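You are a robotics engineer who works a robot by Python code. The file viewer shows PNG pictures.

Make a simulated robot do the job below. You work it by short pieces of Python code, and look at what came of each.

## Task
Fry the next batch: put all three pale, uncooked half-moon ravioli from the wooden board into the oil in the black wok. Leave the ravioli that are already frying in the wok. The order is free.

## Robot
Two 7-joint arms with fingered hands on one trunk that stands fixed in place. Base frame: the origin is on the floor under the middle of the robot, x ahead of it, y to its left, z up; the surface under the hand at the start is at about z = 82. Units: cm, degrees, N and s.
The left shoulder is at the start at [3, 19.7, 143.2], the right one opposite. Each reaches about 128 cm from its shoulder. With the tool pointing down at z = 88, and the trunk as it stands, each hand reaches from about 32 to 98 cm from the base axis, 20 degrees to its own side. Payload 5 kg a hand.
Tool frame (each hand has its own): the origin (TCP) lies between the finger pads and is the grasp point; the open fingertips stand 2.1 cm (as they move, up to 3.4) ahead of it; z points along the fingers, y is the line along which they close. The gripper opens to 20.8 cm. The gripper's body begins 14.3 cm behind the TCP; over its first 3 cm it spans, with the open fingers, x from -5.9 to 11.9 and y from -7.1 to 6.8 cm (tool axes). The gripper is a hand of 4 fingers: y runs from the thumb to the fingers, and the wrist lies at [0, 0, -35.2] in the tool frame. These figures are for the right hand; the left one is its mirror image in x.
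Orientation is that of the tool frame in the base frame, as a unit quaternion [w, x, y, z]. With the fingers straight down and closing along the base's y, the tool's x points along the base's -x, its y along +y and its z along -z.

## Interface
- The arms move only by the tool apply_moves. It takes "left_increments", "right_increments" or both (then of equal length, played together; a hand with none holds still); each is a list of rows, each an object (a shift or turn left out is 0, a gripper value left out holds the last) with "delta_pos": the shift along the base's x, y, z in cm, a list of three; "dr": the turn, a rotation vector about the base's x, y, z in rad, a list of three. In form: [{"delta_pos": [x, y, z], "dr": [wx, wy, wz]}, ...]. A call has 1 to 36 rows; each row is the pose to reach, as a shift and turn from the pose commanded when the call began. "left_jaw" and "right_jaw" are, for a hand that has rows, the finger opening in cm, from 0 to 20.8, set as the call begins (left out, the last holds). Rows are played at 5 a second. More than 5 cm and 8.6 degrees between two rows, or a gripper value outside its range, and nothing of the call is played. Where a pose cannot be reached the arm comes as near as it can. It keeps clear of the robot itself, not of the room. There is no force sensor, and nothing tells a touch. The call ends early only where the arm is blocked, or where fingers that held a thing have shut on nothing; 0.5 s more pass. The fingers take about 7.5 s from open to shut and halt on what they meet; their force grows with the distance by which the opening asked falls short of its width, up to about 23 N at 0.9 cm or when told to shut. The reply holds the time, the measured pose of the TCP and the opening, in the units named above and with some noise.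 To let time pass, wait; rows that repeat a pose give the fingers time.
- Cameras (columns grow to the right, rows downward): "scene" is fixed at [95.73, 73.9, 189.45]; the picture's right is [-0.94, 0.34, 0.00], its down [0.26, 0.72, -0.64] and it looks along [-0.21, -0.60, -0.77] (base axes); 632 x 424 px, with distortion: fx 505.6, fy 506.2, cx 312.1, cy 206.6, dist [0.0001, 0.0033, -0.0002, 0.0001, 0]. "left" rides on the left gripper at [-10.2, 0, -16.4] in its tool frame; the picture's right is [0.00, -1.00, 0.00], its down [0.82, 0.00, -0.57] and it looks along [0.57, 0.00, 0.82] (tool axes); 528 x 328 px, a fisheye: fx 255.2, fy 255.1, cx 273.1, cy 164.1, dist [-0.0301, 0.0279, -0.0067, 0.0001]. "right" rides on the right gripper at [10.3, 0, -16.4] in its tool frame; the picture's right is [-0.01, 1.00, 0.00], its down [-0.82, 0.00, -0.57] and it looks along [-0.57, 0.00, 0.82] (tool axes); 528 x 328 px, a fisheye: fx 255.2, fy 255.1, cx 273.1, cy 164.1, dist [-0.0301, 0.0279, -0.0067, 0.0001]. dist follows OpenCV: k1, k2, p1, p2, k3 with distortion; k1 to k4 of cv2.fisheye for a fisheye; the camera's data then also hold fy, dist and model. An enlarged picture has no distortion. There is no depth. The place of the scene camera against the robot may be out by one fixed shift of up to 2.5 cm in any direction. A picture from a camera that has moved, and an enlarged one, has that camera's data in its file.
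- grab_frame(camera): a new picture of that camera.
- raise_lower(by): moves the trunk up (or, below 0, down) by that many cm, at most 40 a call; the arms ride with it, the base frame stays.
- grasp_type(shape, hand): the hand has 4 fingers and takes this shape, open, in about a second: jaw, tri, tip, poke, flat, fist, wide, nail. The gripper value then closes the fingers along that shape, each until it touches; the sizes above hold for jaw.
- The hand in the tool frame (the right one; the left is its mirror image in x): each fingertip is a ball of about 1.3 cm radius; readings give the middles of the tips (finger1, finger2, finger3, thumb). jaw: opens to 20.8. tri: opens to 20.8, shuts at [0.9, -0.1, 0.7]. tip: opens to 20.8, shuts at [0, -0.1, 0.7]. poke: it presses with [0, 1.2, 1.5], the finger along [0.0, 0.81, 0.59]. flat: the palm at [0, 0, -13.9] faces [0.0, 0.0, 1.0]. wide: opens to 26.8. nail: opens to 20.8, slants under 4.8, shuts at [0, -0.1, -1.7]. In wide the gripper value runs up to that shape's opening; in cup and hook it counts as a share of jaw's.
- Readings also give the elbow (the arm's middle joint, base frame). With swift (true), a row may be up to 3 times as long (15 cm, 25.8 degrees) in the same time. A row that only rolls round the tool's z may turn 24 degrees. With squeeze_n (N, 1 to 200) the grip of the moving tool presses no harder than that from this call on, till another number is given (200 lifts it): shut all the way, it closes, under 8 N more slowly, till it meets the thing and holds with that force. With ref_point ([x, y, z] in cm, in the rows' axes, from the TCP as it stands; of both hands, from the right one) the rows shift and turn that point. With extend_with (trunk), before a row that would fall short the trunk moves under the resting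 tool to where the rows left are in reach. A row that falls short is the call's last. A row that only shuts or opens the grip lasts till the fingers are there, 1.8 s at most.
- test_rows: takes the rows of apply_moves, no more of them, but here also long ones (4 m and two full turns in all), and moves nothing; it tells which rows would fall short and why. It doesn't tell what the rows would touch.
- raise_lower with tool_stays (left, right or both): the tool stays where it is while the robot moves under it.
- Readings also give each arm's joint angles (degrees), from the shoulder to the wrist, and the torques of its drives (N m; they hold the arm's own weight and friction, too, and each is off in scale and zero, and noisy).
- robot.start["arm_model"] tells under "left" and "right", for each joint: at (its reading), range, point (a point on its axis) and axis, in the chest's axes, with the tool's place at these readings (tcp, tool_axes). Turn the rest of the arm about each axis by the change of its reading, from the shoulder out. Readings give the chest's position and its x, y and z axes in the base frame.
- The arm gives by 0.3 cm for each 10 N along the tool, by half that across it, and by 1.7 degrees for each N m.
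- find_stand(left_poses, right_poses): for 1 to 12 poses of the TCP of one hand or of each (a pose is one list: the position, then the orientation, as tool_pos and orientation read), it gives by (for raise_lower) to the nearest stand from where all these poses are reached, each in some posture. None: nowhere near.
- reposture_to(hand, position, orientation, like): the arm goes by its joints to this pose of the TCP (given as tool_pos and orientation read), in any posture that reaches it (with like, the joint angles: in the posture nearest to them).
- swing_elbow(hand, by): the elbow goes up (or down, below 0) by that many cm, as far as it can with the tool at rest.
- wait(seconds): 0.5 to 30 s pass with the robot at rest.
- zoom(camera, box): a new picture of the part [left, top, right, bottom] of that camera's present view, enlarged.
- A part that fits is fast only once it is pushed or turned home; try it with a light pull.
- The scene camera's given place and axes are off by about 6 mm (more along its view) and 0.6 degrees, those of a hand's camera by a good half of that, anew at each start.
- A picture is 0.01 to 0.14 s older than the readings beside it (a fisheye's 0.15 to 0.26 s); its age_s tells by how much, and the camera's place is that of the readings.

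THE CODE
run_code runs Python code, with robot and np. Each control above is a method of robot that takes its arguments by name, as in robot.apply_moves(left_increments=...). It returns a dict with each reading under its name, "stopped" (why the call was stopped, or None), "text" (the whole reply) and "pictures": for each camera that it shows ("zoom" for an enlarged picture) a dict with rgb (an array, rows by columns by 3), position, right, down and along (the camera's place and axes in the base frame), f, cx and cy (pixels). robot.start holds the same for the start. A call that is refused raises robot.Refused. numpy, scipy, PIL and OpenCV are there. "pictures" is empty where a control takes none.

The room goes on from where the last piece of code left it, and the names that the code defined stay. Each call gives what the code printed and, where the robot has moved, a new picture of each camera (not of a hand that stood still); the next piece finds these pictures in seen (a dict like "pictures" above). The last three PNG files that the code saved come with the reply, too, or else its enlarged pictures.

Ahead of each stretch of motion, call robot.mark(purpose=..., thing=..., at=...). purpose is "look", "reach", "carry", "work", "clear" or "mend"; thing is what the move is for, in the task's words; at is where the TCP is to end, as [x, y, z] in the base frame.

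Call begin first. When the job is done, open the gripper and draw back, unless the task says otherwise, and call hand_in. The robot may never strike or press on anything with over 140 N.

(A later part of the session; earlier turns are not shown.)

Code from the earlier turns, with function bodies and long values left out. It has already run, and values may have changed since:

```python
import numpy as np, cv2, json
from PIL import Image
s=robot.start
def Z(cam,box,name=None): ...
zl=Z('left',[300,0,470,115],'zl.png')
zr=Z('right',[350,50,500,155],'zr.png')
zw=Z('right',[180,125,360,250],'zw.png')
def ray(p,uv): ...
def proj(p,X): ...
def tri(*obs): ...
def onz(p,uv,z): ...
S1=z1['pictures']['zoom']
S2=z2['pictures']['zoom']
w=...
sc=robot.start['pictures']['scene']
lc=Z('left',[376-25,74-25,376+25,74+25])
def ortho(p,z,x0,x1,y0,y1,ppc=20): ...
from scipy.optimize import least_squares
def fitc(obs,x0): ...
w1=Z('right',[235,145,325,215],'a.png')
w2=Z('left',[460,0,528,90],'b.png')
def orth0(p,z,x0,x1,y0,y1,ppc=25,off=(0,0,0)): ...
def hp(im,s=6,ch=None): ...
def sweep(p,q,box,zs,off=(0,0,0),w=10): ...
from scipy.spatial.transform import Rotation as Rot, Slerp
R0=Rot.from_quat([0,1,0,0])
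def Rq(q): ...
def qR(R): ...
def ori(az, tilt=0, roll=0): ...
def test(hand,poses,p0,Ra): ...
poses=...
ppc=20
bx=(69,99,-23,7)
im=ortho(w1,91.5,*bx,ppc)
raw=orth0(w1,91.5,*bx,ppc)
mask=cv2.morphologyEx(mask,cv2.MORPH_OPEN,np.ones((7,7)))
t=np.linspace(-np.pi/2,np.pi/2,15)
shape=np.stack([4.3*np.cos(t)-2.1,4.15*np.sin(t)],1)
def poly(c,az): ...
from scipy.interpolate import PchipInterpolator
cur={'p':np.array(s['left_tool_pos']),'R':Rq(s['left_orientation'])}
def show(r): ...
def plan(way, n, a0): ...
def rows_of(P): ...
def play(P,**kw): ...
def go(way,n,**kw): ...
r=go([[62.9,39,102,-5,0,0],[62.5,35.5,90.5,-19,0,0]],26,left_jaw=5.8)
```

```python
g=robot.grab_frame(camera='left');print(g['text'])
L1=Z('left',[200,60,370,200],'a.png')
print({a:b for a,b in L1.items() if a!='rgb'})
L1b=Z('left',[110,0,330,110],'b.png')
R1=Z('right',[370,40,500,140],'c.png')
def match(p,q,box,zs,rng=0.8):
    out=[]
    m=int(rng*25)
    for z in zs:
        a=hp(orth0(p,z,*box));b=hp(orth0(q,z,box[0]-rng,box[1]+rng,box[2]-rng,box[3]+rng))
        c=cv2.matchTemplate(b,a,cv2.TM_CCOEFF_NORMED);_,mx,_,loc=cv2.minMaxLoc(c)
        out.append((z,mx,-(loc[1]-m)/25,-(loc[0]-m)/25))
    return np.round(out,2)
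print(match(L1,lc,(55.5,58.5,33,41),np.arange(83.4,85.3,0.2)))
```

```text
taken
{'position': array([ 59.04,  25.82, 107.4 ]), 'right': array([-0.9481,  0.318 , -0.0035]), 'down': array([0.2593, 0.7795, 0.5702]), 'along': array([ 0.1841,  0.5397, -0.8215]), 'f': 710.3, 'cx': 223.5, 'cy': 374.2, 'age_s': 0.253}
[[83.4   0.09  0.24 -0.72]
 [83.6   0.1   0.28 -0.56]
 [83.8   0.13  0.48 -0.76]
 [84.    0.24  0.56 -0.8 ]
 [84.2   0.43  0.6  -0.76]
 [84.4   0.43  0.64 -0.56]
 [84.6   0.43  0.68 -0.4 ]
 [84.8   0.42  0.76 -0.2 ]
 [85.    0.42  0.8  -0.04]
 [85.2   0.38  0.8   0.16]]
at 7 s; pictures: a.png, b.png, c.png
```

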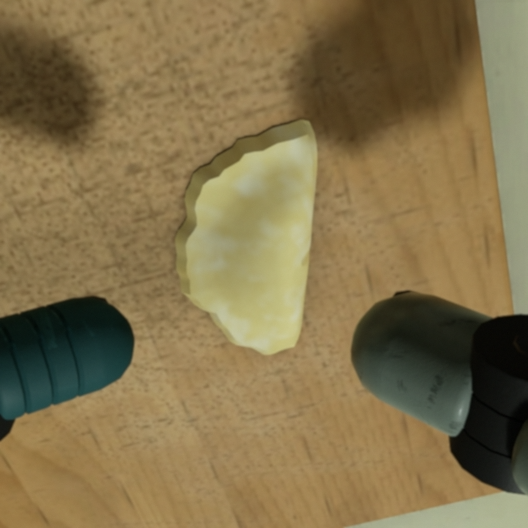

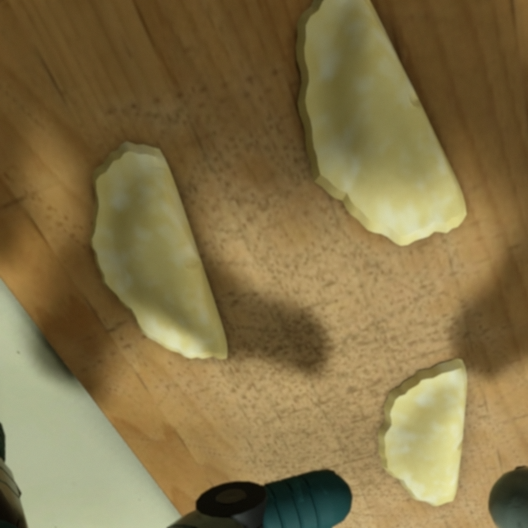

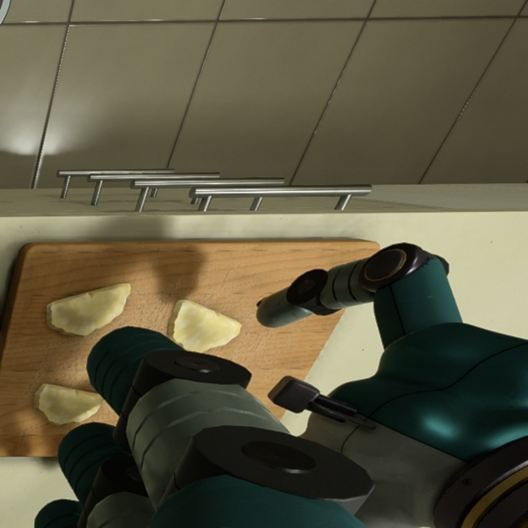

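```python
L1c=Z('left',[90,0,380,240])
S1b=Z('scene',[330,290,470,424])
views={'L0':('L',zl),'L1':('L',L1c),'R0':('R',zr),'S0':('S',S1)}
def patchmatch(p,q,x,y,z,h=1.5,rng=1.6):
    a=hp(orth0(p,z,x-h,x+h,y-h,y+h),8);b=hp(orth0(q,z,x-h-rng,x+h+rng,y-h-rng,y+h+rng),8)
    a=cv2.GaussianBlur(a,(0,0),1.5);b=cv2.GaussianBlur(b,(0,0),1.5)
    if a.std()<0.2: return None
    c=cv2.matchTemplate(b,a,cv2.TM_CCOEFF_NORMED);_,mx,_,loc=cv2.minMaxLoc(c);m=rng*25
    return mx,np.array([x-(loc[1]-m)/25,y-(loc[0]-m)/25,z])
rav=[(62.3,35.7),(60.5,22.6),(71.3,24)]
tracks=[]
for x in np.arange(56,77,2.):
    for y in np.arange(18,49,2.):
        if any(abs(x-a)<4.6 and abs(y-b)<6 for a,b in rav): continue
        tr={'L0':proj(zl,(x,y,84.5))}
        for k in ('L1','R0','S0'):
            m=patchmatch(zl,views[k][1],x,y,84.5)
            if m and m[0]>0.72: tr[k]=proj(views[k][1],m[1])
        if len(tr)>1: tracks.append(tr)
print(len(tracks),{k:sum(k in t for t in tracks) for k in views})
def corr(p,e):
    M=np.array([p['right'],p['down'],p['along']]).T
    M2=M@Rot.from_rotvec(np.radians(e[3:])).as_matrix()
    q=dict(p);q['position']=p['position']+M@e[:3];q['right'],q['down'],q['along']=M2.T
    return q
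idx={'L':0,'R':6,'S':12}
tipsb=np.array([[66.08,34.04,91.54],[58.02,36.82,91.89]])
print('tips proj',[proj(L1,t) for t in tipsb],proj(R1,tipsb[1]))
def res(x):
    V={k:corr(p,x[idx[c]:idx[c]+6]) for k,(c,p) in views.items()}
    r=[]
    for t in tracks:
        P=[]
        for k,uv in t.items():
            o,d=ray(V[k],uv);P.append((o+d*(x[18]-o[2])/d[2])[:2])
        P=np.array(P);r+=list(((P-P.mean(0))/0.05).ravel())
    r=np.array(r);r=np.sign(r)*np.sqrt(np.log1p(r**2))
    return np.r_[r,x[:12]/0.25,x[12:15]/1.2,x[15:18]/0.5]
sol=least_squares(res,np.r_[np.zeros(18),84.5]);E=sol.x
print(E.round(2),np.sqrt(np.diag(np.linalg.inv(sol.jac.T@sol.jac))).round(2),np.median(abs(sol.fun)))
CL=lambda p:corr(p,E[0:6]);CR=lambda p:corr(p,E[6:12]);CS=lambda p:corr(p,E[12:18])
print('tips proj',[proj(CL(L1),t) for t in tipsb],proj(CR(R1),tipsb[1]))
im=L1['rgb'].copy()
for t in tipsb:
    u=proj(CL(L1),t);cv2.circle(im,tuple(int(round(v)) for v in u),int(1.3*L1['f']/((t-L1['position'])@L1['along'])),(255,0,0),1)
Image.fromarray(im).save('b.png')
Image.fromarray(ortho(CL(L1),E[18]+0.2,56,68,30,42,50)).save('a.png')
```

```text
96 {'L0': 96, 'L1': 52, 'R0': 40, 'S0': 91}
tips proj [array([ 71.86618238, 343.51814304]), array([397.10874429, 353.69476674])] [279.7393321  310.61886691]
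[-0.41  0.14  0.01  0.06 -0.19  0.12  0.27  0.02  0.06  0.1  -0.12  0.17 -0.16  0.64  0.43 -0.18 -0.45 -0.84 84.37] [0.09 0.13 0.16 0.08 0.1  0.13 0.15 0.18 0.18 0.13 0.12 0.13 0.31 0.34 0.22 0.16 0.17 0.16 0.21] 0.1337618048157262
tips proj [array([ 89.58412293, 339.17022553]), array([415.30731236, 348.54966415])] [278.66004209 309.39512343]
at 7 s; pictures: b.png, a.png
```

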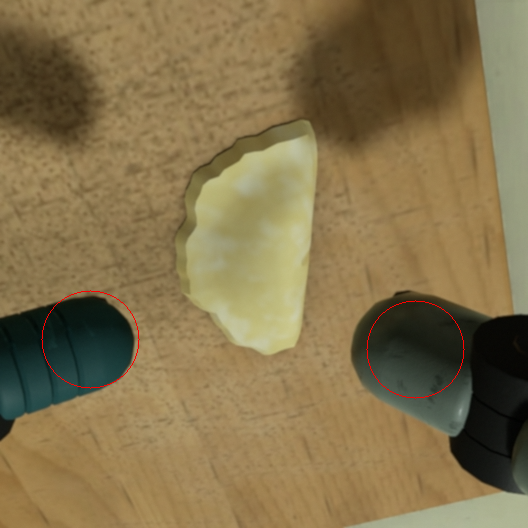

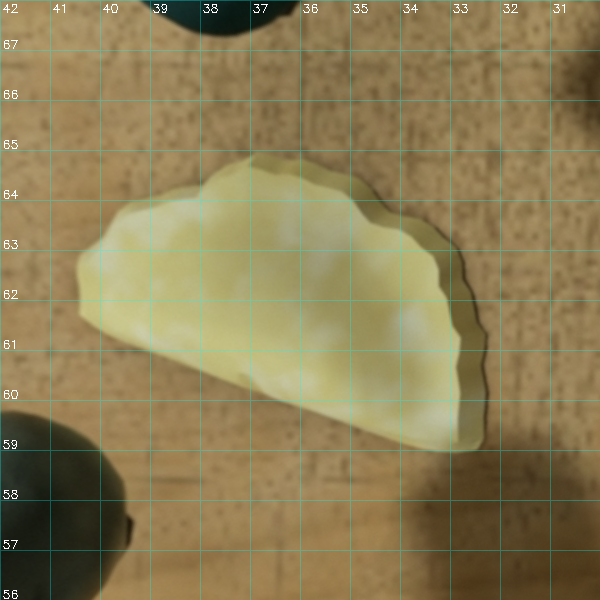

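```python
cur['p']=np.array([62.22,35.40,91.05])
r=go([[62.3,35.68,85.7,-19,0,0]],7,left_jaw=5.2)
L2=Z('left',[200,80,370,220],'a.png')
R2=Z('right',[410,70,470,120],'b.png')
S3=Z('scene',[365,315,440,375],'c.png')
```

```text
t 9.0 stopped None pos [62.52, 35.45, 85.56] w 5.09 
 tips [[-3.67, 16.37, -2.0], [0.08, 3.92, -1.2], [3.71, 16.4, -2.01], [-0.03, -4.13, -1.4]] 
 q [13.2, 55.9, -10.0, 101.4, -32.9, 19.4, -6.5] 
 tau [-15.14, -51.45, 4.95, -7.17, -0.15, -0.27, 0.04] elbow [43.65, 37.43, 161.35]
 tips base [[76.83, 26.71, 87.61], [66.26, 34.27, 86.77], [79.24, 33.68, 87.59], [58.6, 36.76, 86.95]]  rot err [-0.25 -0.04  0.2 ]
at 9 s; pictures: scene, left, a.png, b.png, c.png
```

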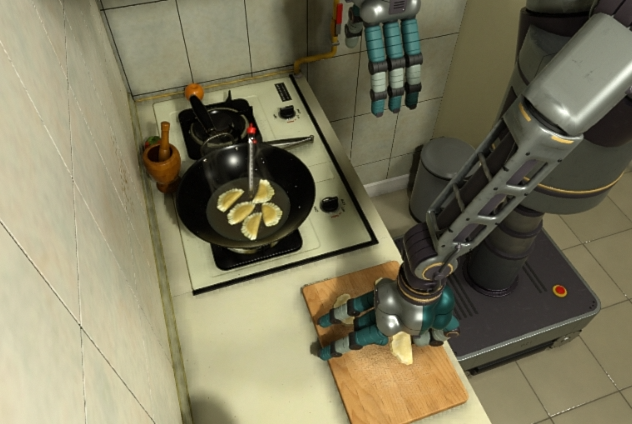

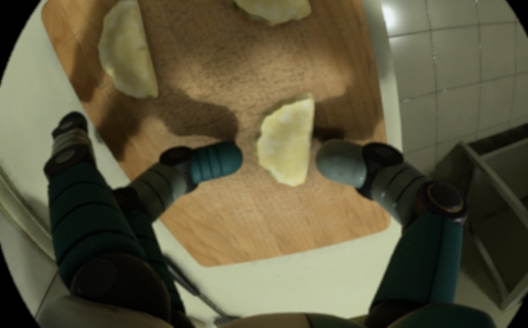

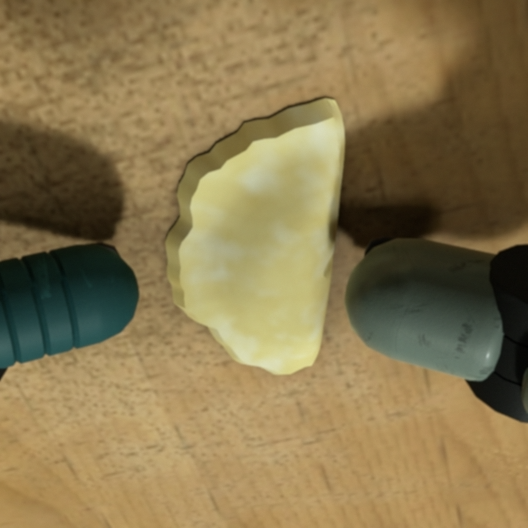

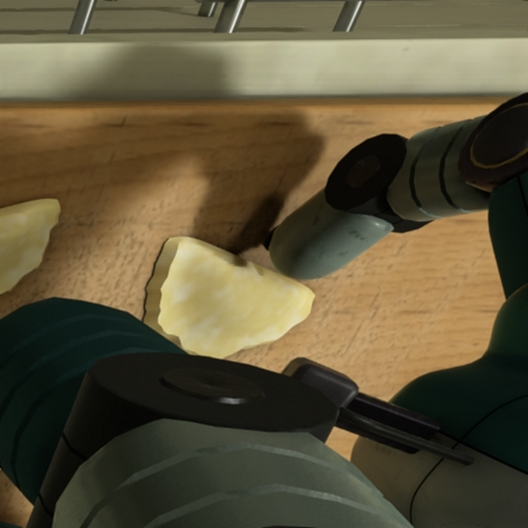

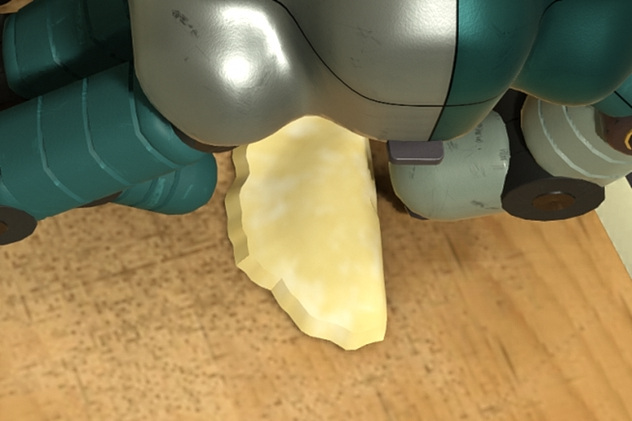

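```python
r=go([[62.2,35.78,84.4,-19,0,0]],4)
L3=Z('left',[200,80,370,220],'a.png')
R3=Z('right',[410,70,470,120],'b.png')
```

```text
t 10.1 stopped None pos [62.41, 35.73, 84.31] w 5.09 
 tips [[-3.67, 16.37, -2.0], [0.08, 3.92, -1.2], [3.71, 16.4, -2.01], [-0.05, -4.09, -1.56]] 
 q [13.4, 57.1, -10.4, 100.9, -33.0, 18.5, -6.4] 
 tau [-14.02, -48.1, 4.2, -6.9, -0.11, -0.39, 0.03] elbow [44.14, 37.41, 160.61]
 tips base [[76.72, 26.99, 86.4], [66.14, 34.55, 85.53], [79.12, 33.97, 86.39], [58.52, 37.01, 85.85]]  rot err [-0.28 -0.2   0.2 ]
at 10 s; pictures: scene, left, a.png, b.png
```

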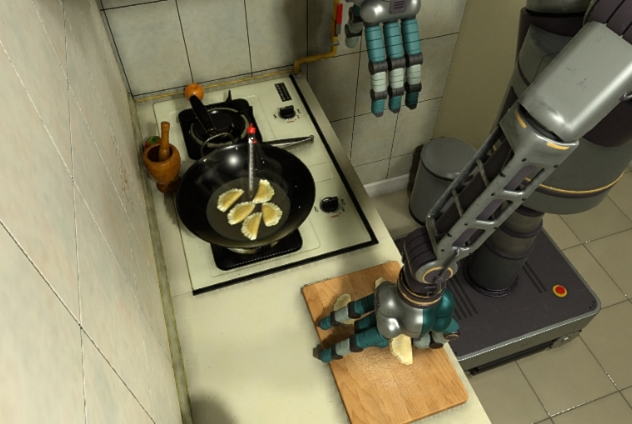

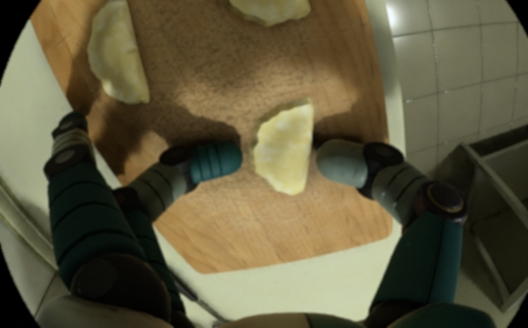

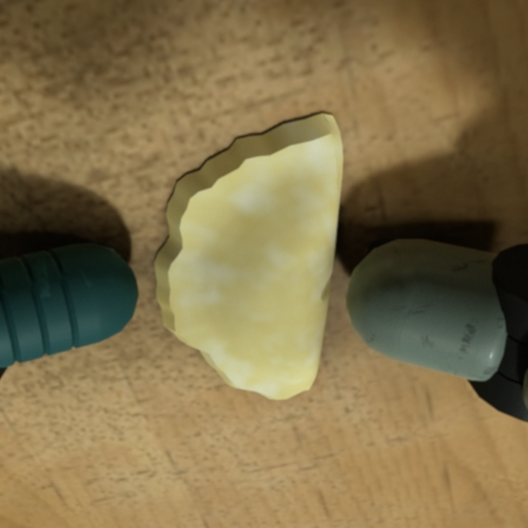

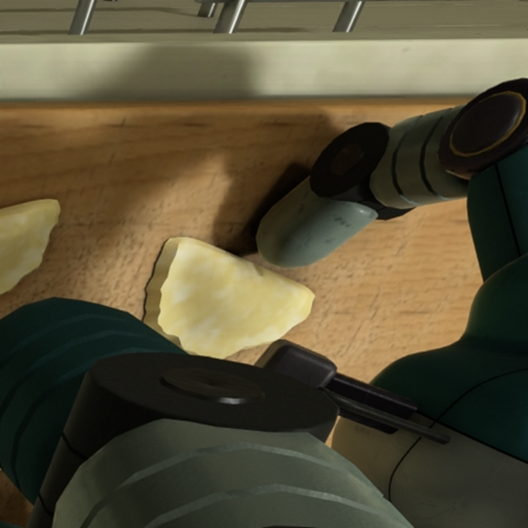

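```python
P=np.array([[62.2,35.78,84.05,-19,0,0]]+[[62.2,35.78,83.8,-19,0,0]]*4)
r=play(P,left_jaw=0,squeeze_n=5)
L3=Z('left',[200,80,370,220],'a.png')
R3=Z('right',[410,70,470,120],'b.png')
```

```text
t 11.6 stopped None pos [62.51, 35.65, 83.76] w 3.14 
 tips [[-3.67, 16.37, -2.0], [0.04, 2.29, -1.57], [3.71, 16.4, -2.01], [0.02, -3.69, -1.9]] 
 q [13.4, 57.8, -10.4, 100.2, -33.0, 18.6, -6.4] 
 tau [-12.05, -44.82, 3.21, -4.08, -0.01, 0.79, -0.02] elbow [44.34, 36.93, 160.27]
 tips base [[76.8, 26.86, 85.79], [64.69, 34.95, 85.33], [79.22, 33.83, 85.79], [59.02, 36.87, 85.65]]  rot err [-0.09 -0.07  0.04]
at 12 s; pictures: scene, left, a.png, b.png
```

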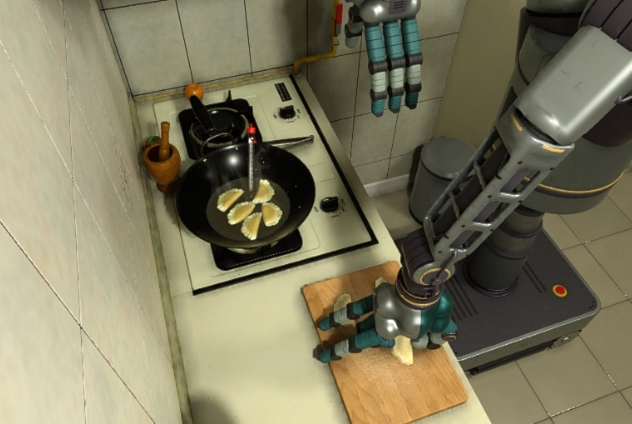

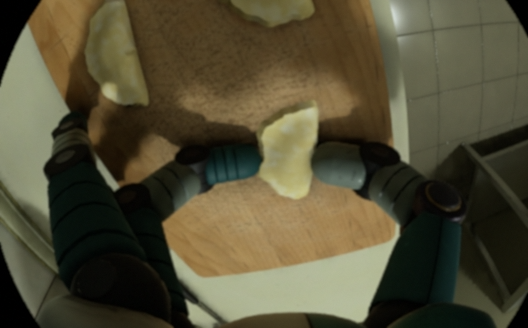

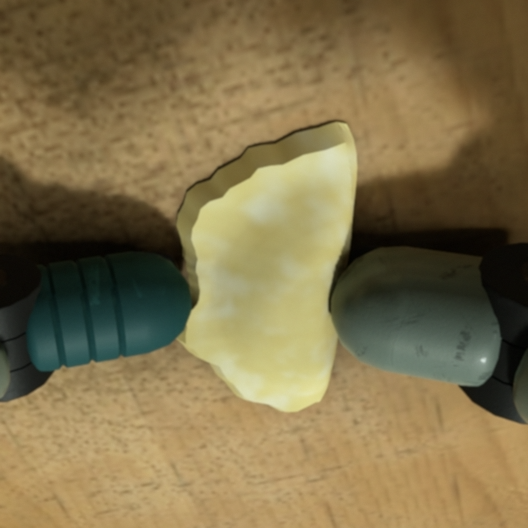

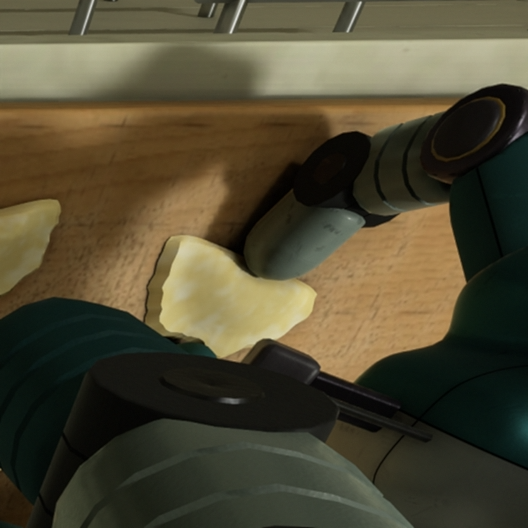

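```python
L3=Z('left',[200,80,370,220],'a.png')
S4=Z('scene',[365,315,440,375],'b.png')
g=robot.grab_frame(camera='left');print(g.keys())
print('rim',fitc([(CS(S2),[(141,235),(469,210),(300,101),(300,348),(200,137),(420,305),(180,307),(420,130)]),(CR(zw),[(478,258),(280,115),(280,408),(87,255),(150,153),(420,155),(420,366),(150,373)])],[84,-7,98,18]))
print('oil',fitc([(CS(S2),[(214,258),(409,248),(310,180),(310,331)]),(CR(zw),[(173,230),(393,230),(280,145),(280,320)])],[84,-7,91,11]))
for k,(a,b) in w.items(): print(k,tri((CS(S2),a),(CR(zw),b)))
print('wall', onz(CS(sc),(184,424),82),onz(CS(sc),(150,220),82),onz(CL(w2),(300,12),82))
```

```text
dict_keys(['stopped', 'text', 'taken', 'pictures'])
rim (array([84.84, -7.69, 96.29, 16.81]), array([ 0.08,  0.04,  0.07,  0.18, -0.1 ,  0.09, -0.23, -0.06, -0.02, -0.15, -0.17,  0.  , -0.01,  0.01,  0.01,  0.26]))
oil (array([84.88, -7.6 , 90.12, 10.45]), array([ 0.01, -0.01,  0.08,  0.06, -0.11, -0.08,  0.04,  0.01]))
cap (array([ 78.58, -25.36,  99.42]), [0.17, 0.17])
r1 (array([ 84.65, -13.52,  89.92]), [0.0, 0.0])
r1b (array([91.01, -8.6 , 89.87]), [0.03, 0.03])
r5 (array([85.96,  2.31, 90.05]), [0.06, 0.06])
r4 (array([81.87, -0.6 , 89.96]), [0.06, 0.06])
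r3 (array([ 79.54, -15.52,  90.4 ]), [0.09, 0.09])
rivet (array([ 83.51, -23.81,  95.45]), [0.0, 0.0])
rivet2 (array([ 92.34, -22.12,  95.38]), [0.05, 0.05])
tt (array([ 83.26, -12.12,  88.83]), [0.11, 0.11])
wall [110.11  36.44  82.  ] [109.92 -18.51  82.  ] [108.49  20.46  82.  ]
at 12 s; pictures: a.png, b.png
```

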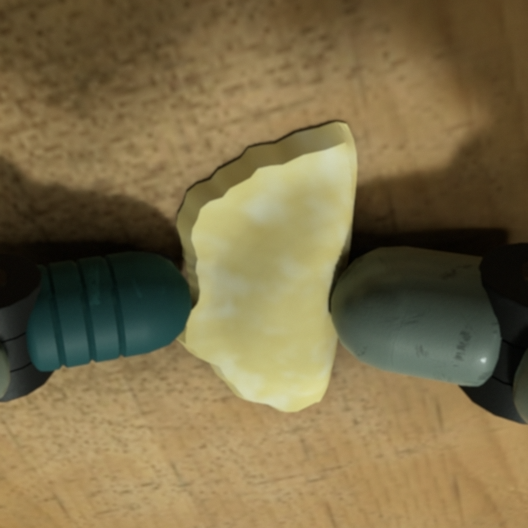

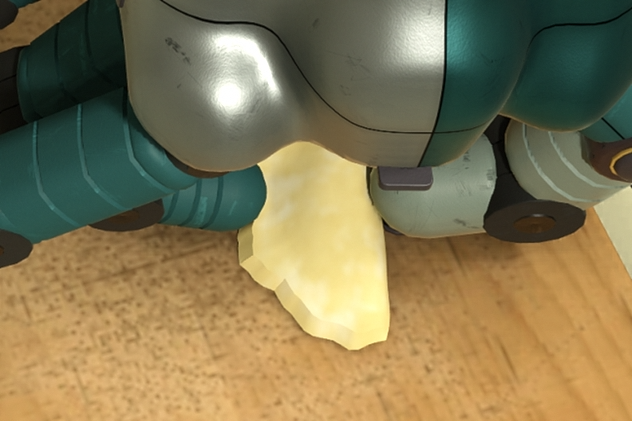

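```python
robot.mark(purpose='carry',thing='first uncooked raviolo into the oil in the wok',at=[90.8,-2.2,92.5])
P=np.array([[62.2,35.78,z,-19,0,0] for z in (84.3,85.1,85.9,86.8,87.8,88.6)])
r=play(P,left_jaw=2.8)
L3=Z('left',[200,80,370,220],'a.png')
R3=Z('right',[410,70,470,120],'b.png')
```

```text
t 13.4 stopped None pos [62.21, 35.71, 88.33] w 3.64 
 tips [[-3.69, 15.06, -0.81], [-0.01, 2.31, -1.69], [3.68, 15.35, -1.06], [-0.02, -3.84, -1.73]] 
 q [12.6, 52.7, -9.9, 103.4, -32.5, 20.8, -6.9] 
 tau [-14.41, -50.44, 5.51, -7.89, 0.0, -0.11, -0.01] elbow [42.24, 37.34, 164.23]
 tips base [[75.25, 27.33, 89.17], [64.39, 34.95, 90.02], [77.92, 34.2, 89.41], [58.57, 36.94, 90.05]]  rot err [-0.09 -0.07  0.04]
at 14 s; pictures: scene, left, a.png, b.png
```

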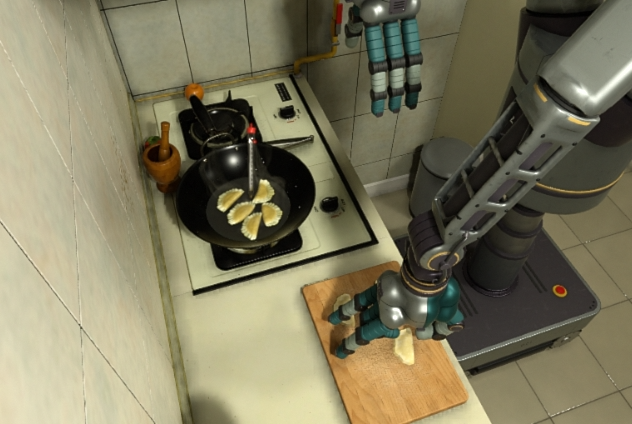

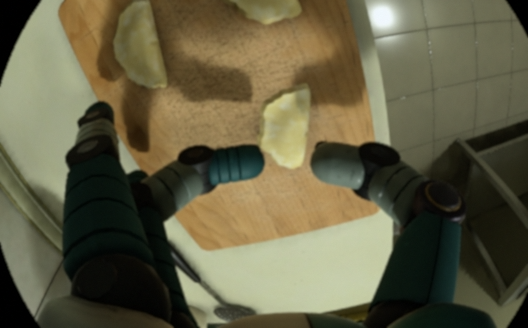

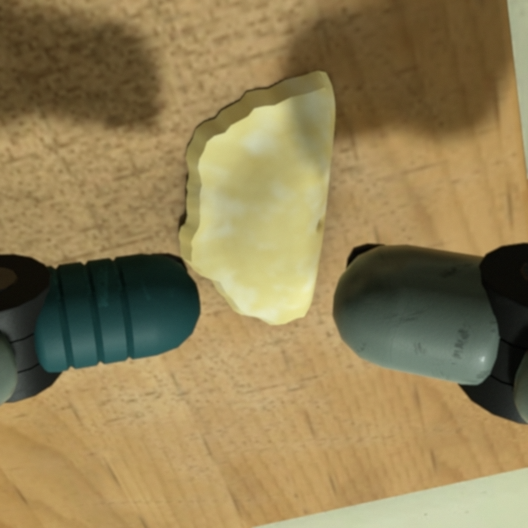

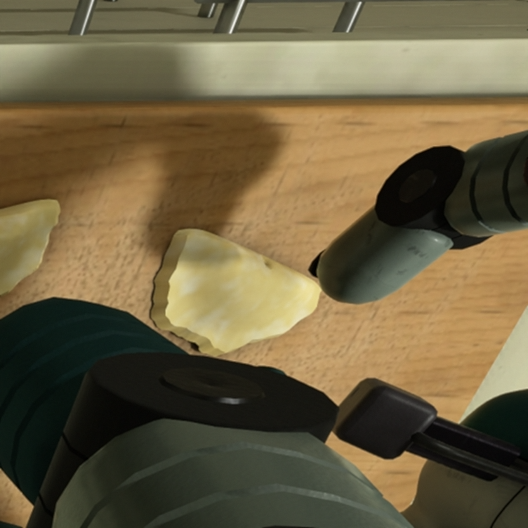

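```python
print(r['text'])
L4=Z('left',[200,70,370,210],'b.png')
Image.fromarray(np.hstack([ortho(CL(L1),84.3,56,68,30,42,50),ortho(CL(L4),84.3,56,68,30,42,50)])).save('a.png')
S4=Z('scene',[365,315,440,375],'c.png')
```

```text
t: 13.4
left_tool_pos: [62.21, 35.71, 88.33]
left_orientation: [0.001, 0.814, 0.581, 0.0]
left_grip_width: 3.64
left_shape: nail
left_fingertips: [[-3.69, 15.06, -0.81], [-0.01, 2.31, -1.69], [3.68, 15.35, -1.06], [-0.02, -3.84, -1.73]]
left_joint angles: [12.6, 52.7, -9.9, 103.4, -32.5, 20.8, -6.9]
left_joint torques: [-14.41, -50.44, 5.51, -7.89, 0.0, -0.11, -0.01]
left_elbow: [42.24, 37.34, 164.23]
right_tool_pos: [54.64, -8.15, 124.43]
right_orientation: [0.0, 0.0, 1.0, -0.001]
right_grip_width: 20.8
right_shape: jaw
right_fingertips: [[3.7, 11.57, 0.92], [-0.01, 11.58, 0.94], [-3.75, 11.6, 0.93], [-0.07, -11.88, 0.58]]
right_joint angles: [-24.9, 22.1, -8.4, 117.9, -21.8, 48.3, -57.3]
right_joint torques: [-9.38, -42.72, 8.52, -18.9, -0.19, 0.3, 0.5]
right_elbow: [22.94, -26.49, 186.18]
left joints allow a turn about the tool's z of: [190.0, -260.0]
trunk travel left (down, up): [-28.4, 20.6]
chest position: [0.51, 0.12, 143.03]
chest axes: [[1.0, 0.0, -0.0038], [0.0, 1.0, -0.0009], [0.0038, 0.0009, 1.0]]
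at 17 s; pictures: b.png, a.png, c.png
```

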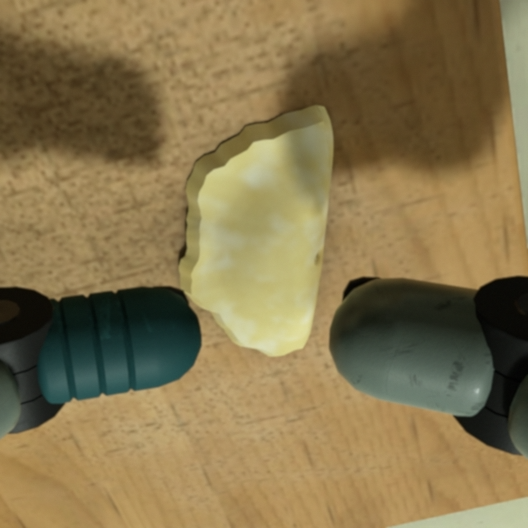

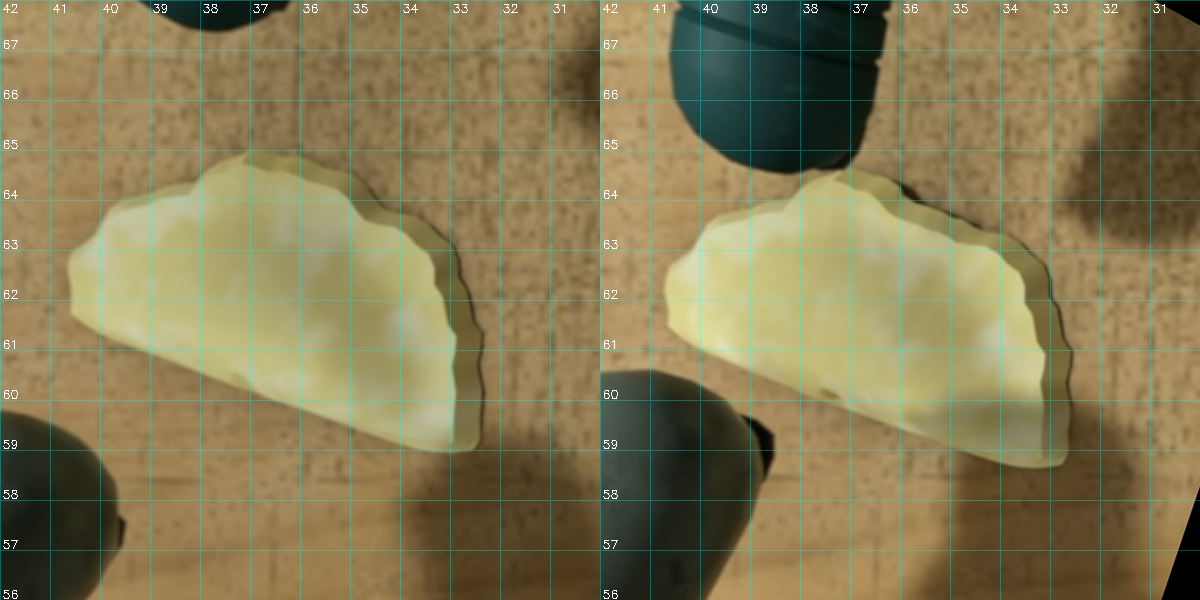

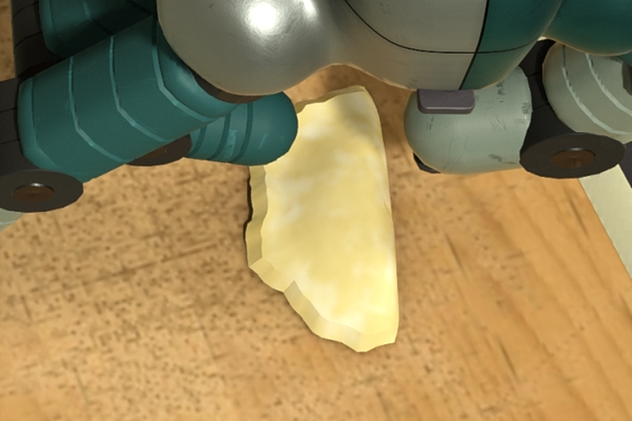

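```python
robot.mark(purpose='mend',thing='first uncooked raviolo, gripped anew',at=[61.9,35.9,84.0])
r=go([[61.8,35.92,86.2,-19,0,0]],5,left_jaw=5.2,squeeze_n=200)
L3=Z('left',[200,80,370,220],'a.png')
```

```text
t 19.2 stopped None pos [61.98, 35.9, 86.0] w 5.08 
 tips [[-3.68, 16.2, -1.8], [-0.05, 3.88, -1.24], [3.7, 16.45, -1.96], [-0.03, -4.14, -1.51]] 
 q [13.2, 55.1, -10.3, 102.3, -32.7, 19.3, -6.9] 
 tau [-15.23, -51.16, 4.54, -6.91, -0.08, -0.18, 0.04] elbow [43.31, 37.7, 162.07]
 tips base [[76.13, 27.2, 87.84], [65.64, 34.61, 87.24], [78.75, 34.11, 87.95], [58.05, 37.21, 87.51]]  rot err [-0.32  0.05  0.2 ]
at 19 s; pictures: scene, left, a.png
```

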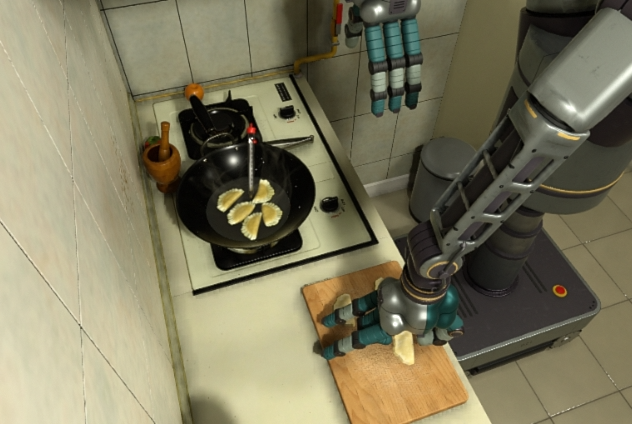

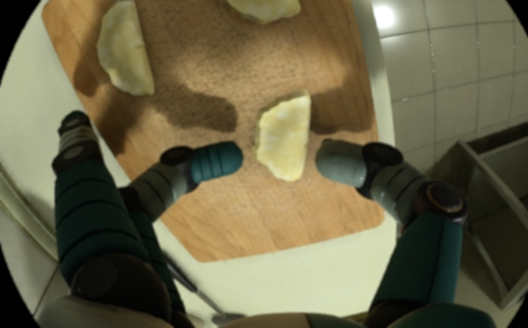

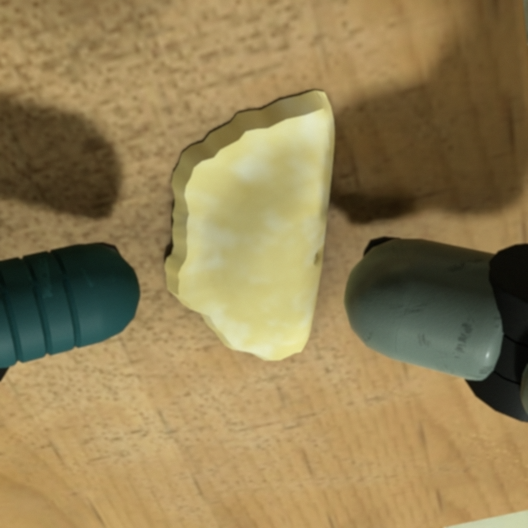

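```python
r=go([[61.85,35.92,84.3,-19,-0.7,0]],4)
P=np.array([[61.85,35.92,84.1,-19,-0.7,0]]+[[61.85,35.92,83.98,-19,-0.7,0]]*3)
r=play(P,left_jaw=0,squeeze_n=4)
L3=Z('left',[200,80,370,220],'a.png')
R3=Z('right',[410,70,470,120],'b.png')
```

```text
t 20.4 stopped None pos [62.09, 35.9, 84.36] w 5.07 
 tips [[-3.68, 16.2, -1.8], [0.03, 3.78, -1.34], [3.7, 16.45, -1.96], [0.04, -4.06, -1.62]] 
 q [13.4, 57.2, -10.5, 100.8, -32.7, 19.0, -6.8] 
 tau [-14.09, -48.01, 4.66, -4.82, -0.08, 0.25, -0.01] elbow [44.23, 36.95, 160.3]
 tips base [[76.25, 27.2, 86.11], [65.69, 34.72, 85.68], [78.87, 34.11, 86.22], [58.27, 37.25, 86.0]]  rot err [-0.49 -0.29  0.2 ]
t 21.7 stopped None pos [62.0, 35.81, 83.89] w 2.75 
 tips [[-3.68, 16.2, -1.8], [-0.02, 2.38, -1.63], [3.7, 16.45, -1.96], [-0.03, -3.01, -1.75]] 
 q [13.5, 57.7, -10.5, 100.4, -32.6, 19.1, -6.8] 
 tau [-13.95, -48.56, 4.66, -6.66, -0.03, -0.24, 0.01] elbow [44.53, 37.18, 160.16]
 tips base [[76.17, 27.1, 85.55], [64.26, 35.02, 85.5], [78.78, 34.01, 85.68], [59.16, 36.75, 85.67]]  rot err [-0.21 -0.09  0.2 ]
at 22 s; pictures: scene, left, a.png, b.png
```

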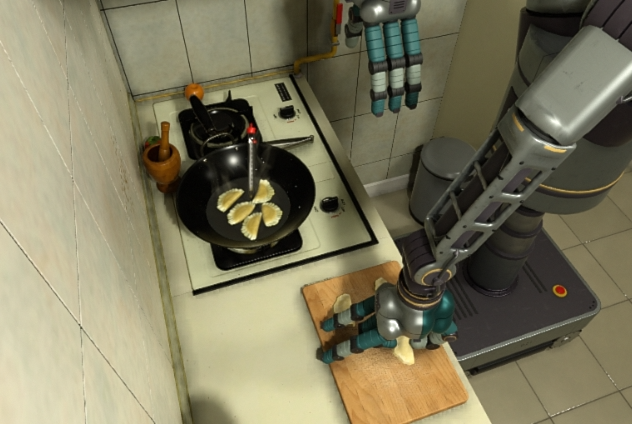

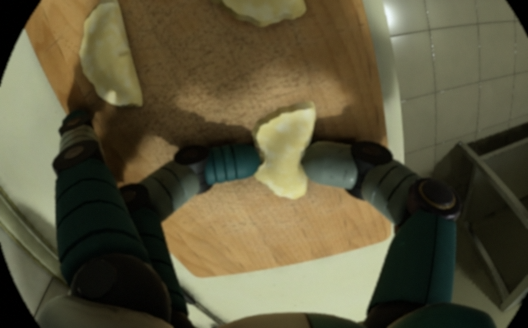

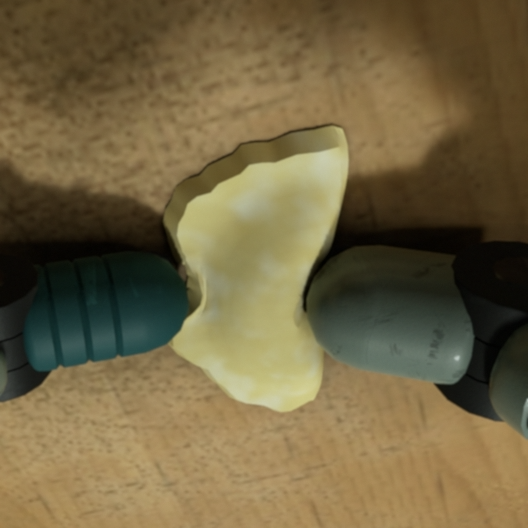

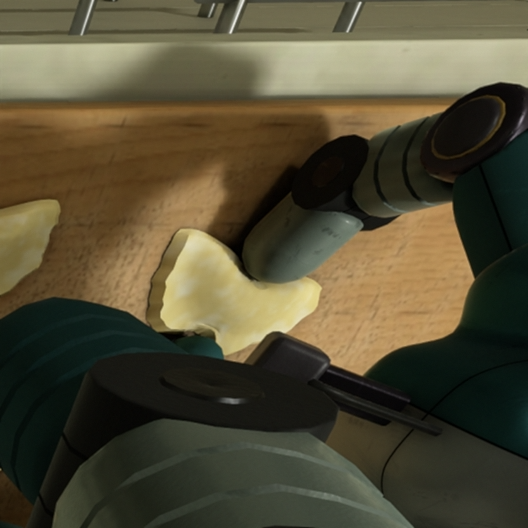

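```python
robot.mark(purpose='carry',thing='first uncooked raviolo into the oil in the wok',at=[90.8,-2.2,92.5])
P=np.array([[61.85,35.92,z,-19,-0.7,0] for z in (84.5,85.3,86.1,86.9,87.7)])
r=play(P,squeeze_n=2.5)
L3=Z('left',[200,80,370,220],'a.png')
R3=Z('right',[410,70,470,120],'b.png')
```

```text
t 23.3 stopped None pos [61.95, 35.85, 87.47] w 0.0 
 tips [[-3.73, 15.63, -1.29], [-0.01, 1.07, -1.57], [3.77, 15.6, -1.32], [-0.02, -1.97, -1.78]] 
 q [13.3, 53.7, -9.4, 102.5, -33.2, 21.4, -6.5] 
 tau [-14.12, -50.59, 5.36, -7.74, -0.14, -0.14, 0.08] elbow [43.11, 37.78, 162.88]
 tips base [[75.56, 27.28, 88.62], [62.98, 35.5, 89.03], [77.94, 34.39, 88.63], [60.1, 36.47, 89.27]]  rot err [-0.21 -0.09  0.2 ]
at 23 s; pictures: scene, left, a.png, b.png
```

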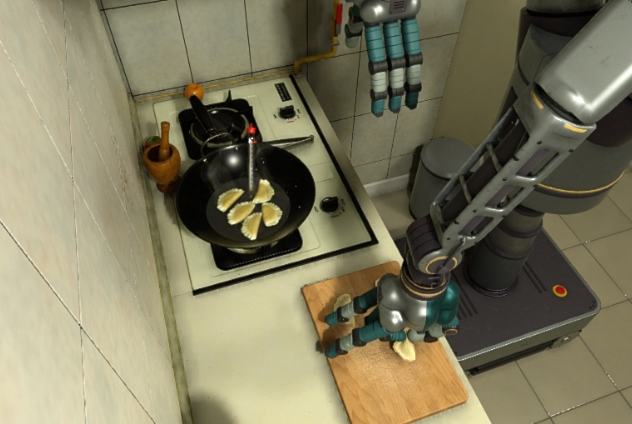

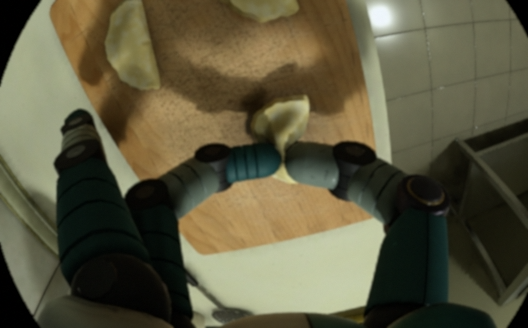

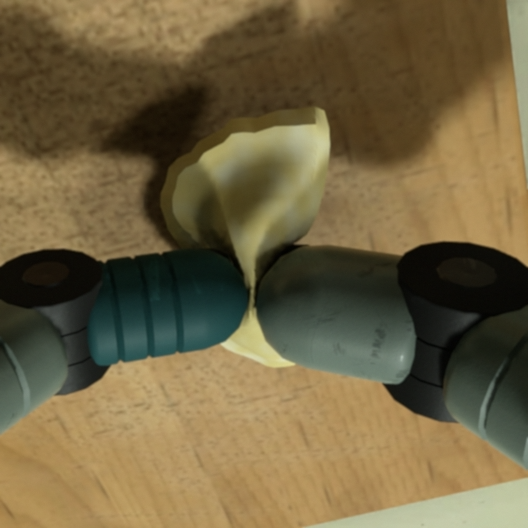

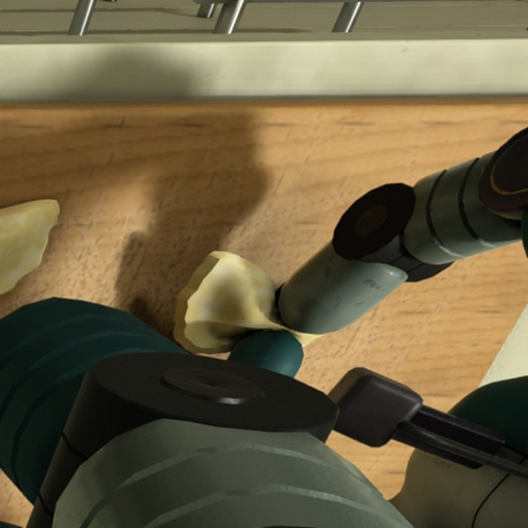

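```python
L4=Z('left',[200,80,370,220],'a.png')
R4=Z('right',[410,70,470,120],'b.png')
S4=Z('scene',[365,315,440,375],'c.png')
print('tip',tri((CL(L4),(322,108)),(CR(R4),(216,252))),'crimp',tri((CL(L4),(162,200)),(CR(R4),(180,346))))
```

```text
tip (array([58.86, 32.53, 87.56]), [0.03, 0.03]) crimp (array([63.77, 34.4 , 85.39]), [0.03, 0.03])
at 23 s; pictures: a.png, b.png, c.png
```

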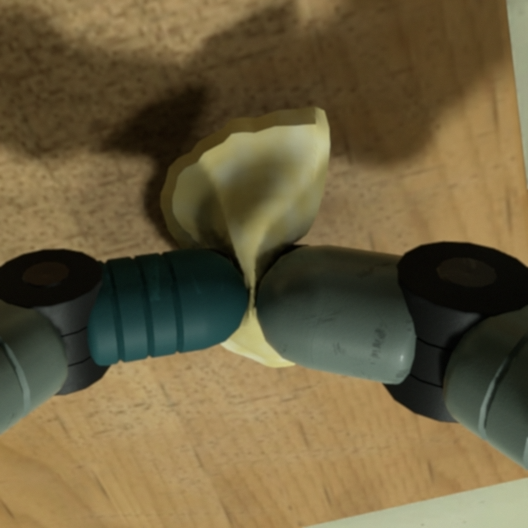

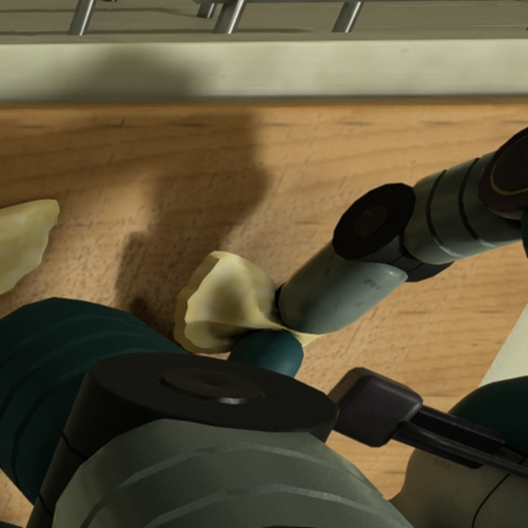

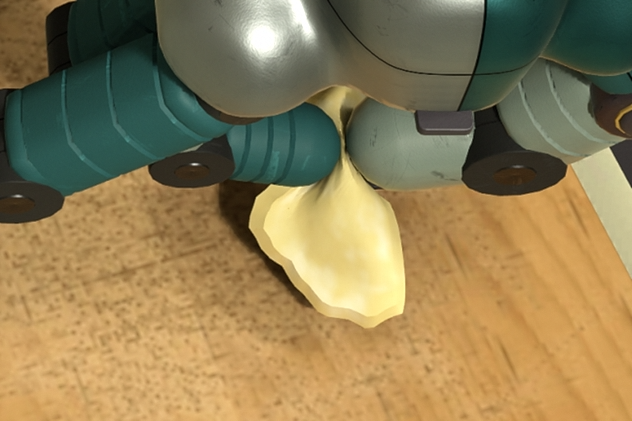

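```python
r=go([[65,31,95,-14,0,0],[77,15,102,8,5,0],[85.5,4,102,25,9,0],[89.5,-1.5,98.5,33,10,0]],24)
L5=Z('left',[170,40,400,240],'a.png')
R5=Z('right',[220,130,360,240],'b.png')
S5=Z('scene',[165,160,305,270],'c.png')
```

```text
t: 27.8
left_tool_pos: [85.65, 3.89, 101.66]
left_orientation: [0.038, 0.53, 0.845, 0.065]
left_grip_width: 0.0
left_shape: nail
left_fingertips: [[-3.71, 15.11, -0.78], [0.0, 0.94, -1.49], [3.71, 14.94, -0.72], [-0.01, -1.72, -1.82]]
left_joint angles: [-20.6, 66.0, -17.3, 71.0, -14.0, 42.6, 48.4]
left_joint torques: [-20.88, -61.98, 2.44, -18.01, -0.54, -0.48, -0.02]
left_elbow: [46.2, 11.08, 163.0]
right_tool_pos: [54.54, -8.31, 124.19]
right_orientation: [0.0, 0.001, 1.0, -0.001]
right_grip_width: 20.8
right_shape: jaw
right_fingertips: [[3.7, 11.57, 0.92], [-0.01, 11.58, 0.94], [-3.75, 11.6, 0.93], [-0.07, -11.88, 0.58]]
right_joint angles: [-24.9, 22.0, -8.4, 117.9, -21.8, 48.2, -57.3]
right_joint torques: [-8.63, -42.29, 9.77, -19.94, 0.0, 0.56, 0.57]
right_elbow: [23.13, -26.16, 186.31]
left joints allow a turn about the tool's z of: [240.0, -120.0]
trunk travel left (down, up): [-28.4, 20.6]
chest position: [0.58, -0.01, 143.04]
chest axes: [[1.0, -0.0002, -0.0037], [0.0002, 1.0, -0.0001], [0.0037, 0.0001, 1.0]]
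stopped in row 20 (left hand): the arm was blocked; the commanded pose is now the measured one
t 27.8 stopped stopped in row 20 (left hand): the arm was blocked; the commanded pose is now the measured one pos [85.65, 3.89, 101.66] w 0.0 
 tips [[-3.71, 15.11, -0.78], [0.0, 0.94, -1.49], [3.71, 14.94, -0.72], [-0.01, -1.72, -1.82]] 
 q [-20.6, 66.0, -17.3, 71.0, -14.0, 42.6, 48.4] 
 tau [-20.88, -61.98, 2.44, -18.01, -0.54, -0.48, -0.02] elbow [46.2, 11.08, 163.0]
 tips base [[100.61, 7.0, 104.68], [86.29, 4.19, 103.27], [97.24, 13.6, 104.63], [83.88, 3.01, 103.2]]  rot err [ 0.84 -9.54 44.7 ]
at 28 s; pictures: scene, left, a.png, b.png, c.png
```

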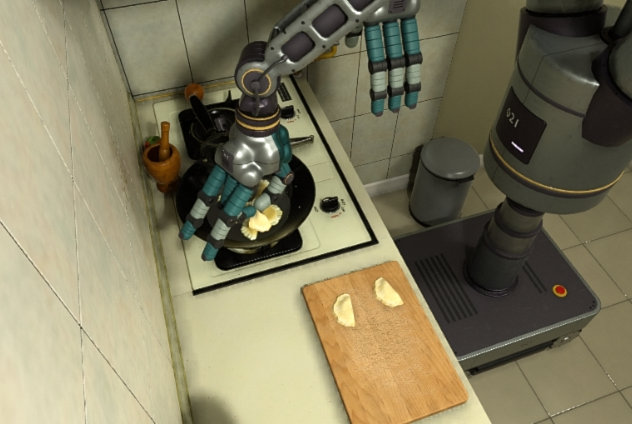

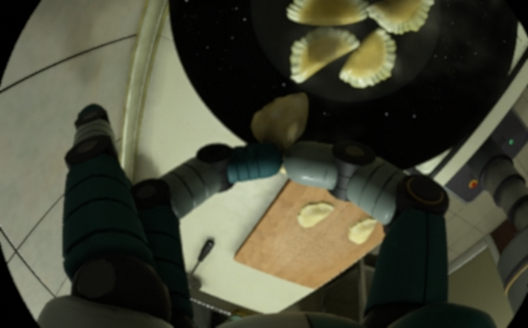

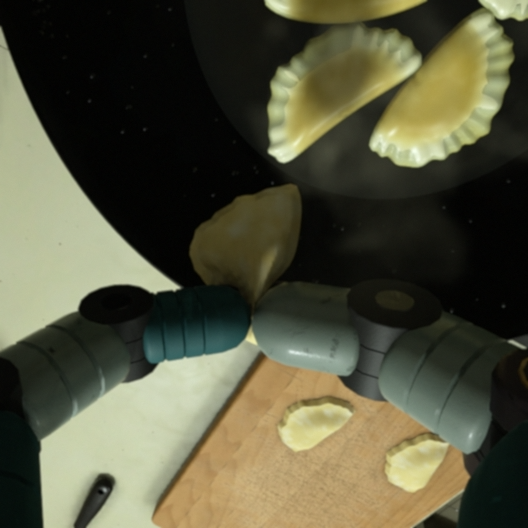

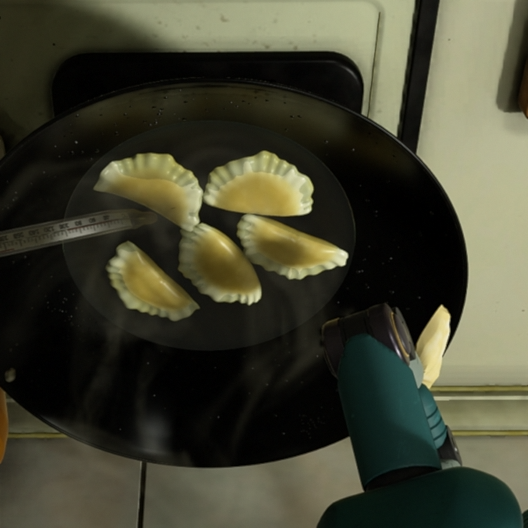

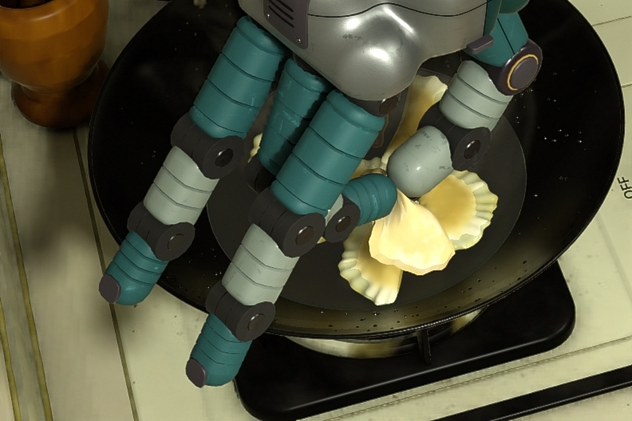

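```python
def sync(r):
    cur['p']=np.array(r['left_tool_pos']);cur['R']=Rq(r['left_orientation'])
    e=(cur['R']*(Rot.from_euler('z',-90,degrees=True)*R0).inv()).as_euler('ZYX',degrees=True)
    cur['a']=np.array([e[0],-e[1],e[2]]);print(cur['p'],cur['a'])
sync(r)
S6=Z('scene',[200,0,460,150],'a.png')
g=robot.grab_frame(camera='right')['pictures']['right'];Image.fromarray(g['rgb']).resize((1056,656)).save('b.png')
g2=robot.grab_frame(camera='scene')['pictures']['scene'];Image.fromarray(g2['rgb']).resize((1264,848)).save('c.png')
print(robot.test_rows(left_increments=rows_of(plan([[89.5,-1.5,98.5,33,10,0],[90,-2,93.5,33,10,0]],10,cur['a'])))['text'])
```

```text
[ 85.65   3.89 101.66] [25.78611878  8.62929537  0.27105446]
every row is in reach
left fingertips at the last pose, as now bent (base frame): [[104.4, 3.0, 96.9], [90.7, -1.5, 95.2], [100.3, 9.1, 96.8], [88.3, -3.1, 95.0]]
at 28 s; pictures: scene, a.png, b.png, c.png
```

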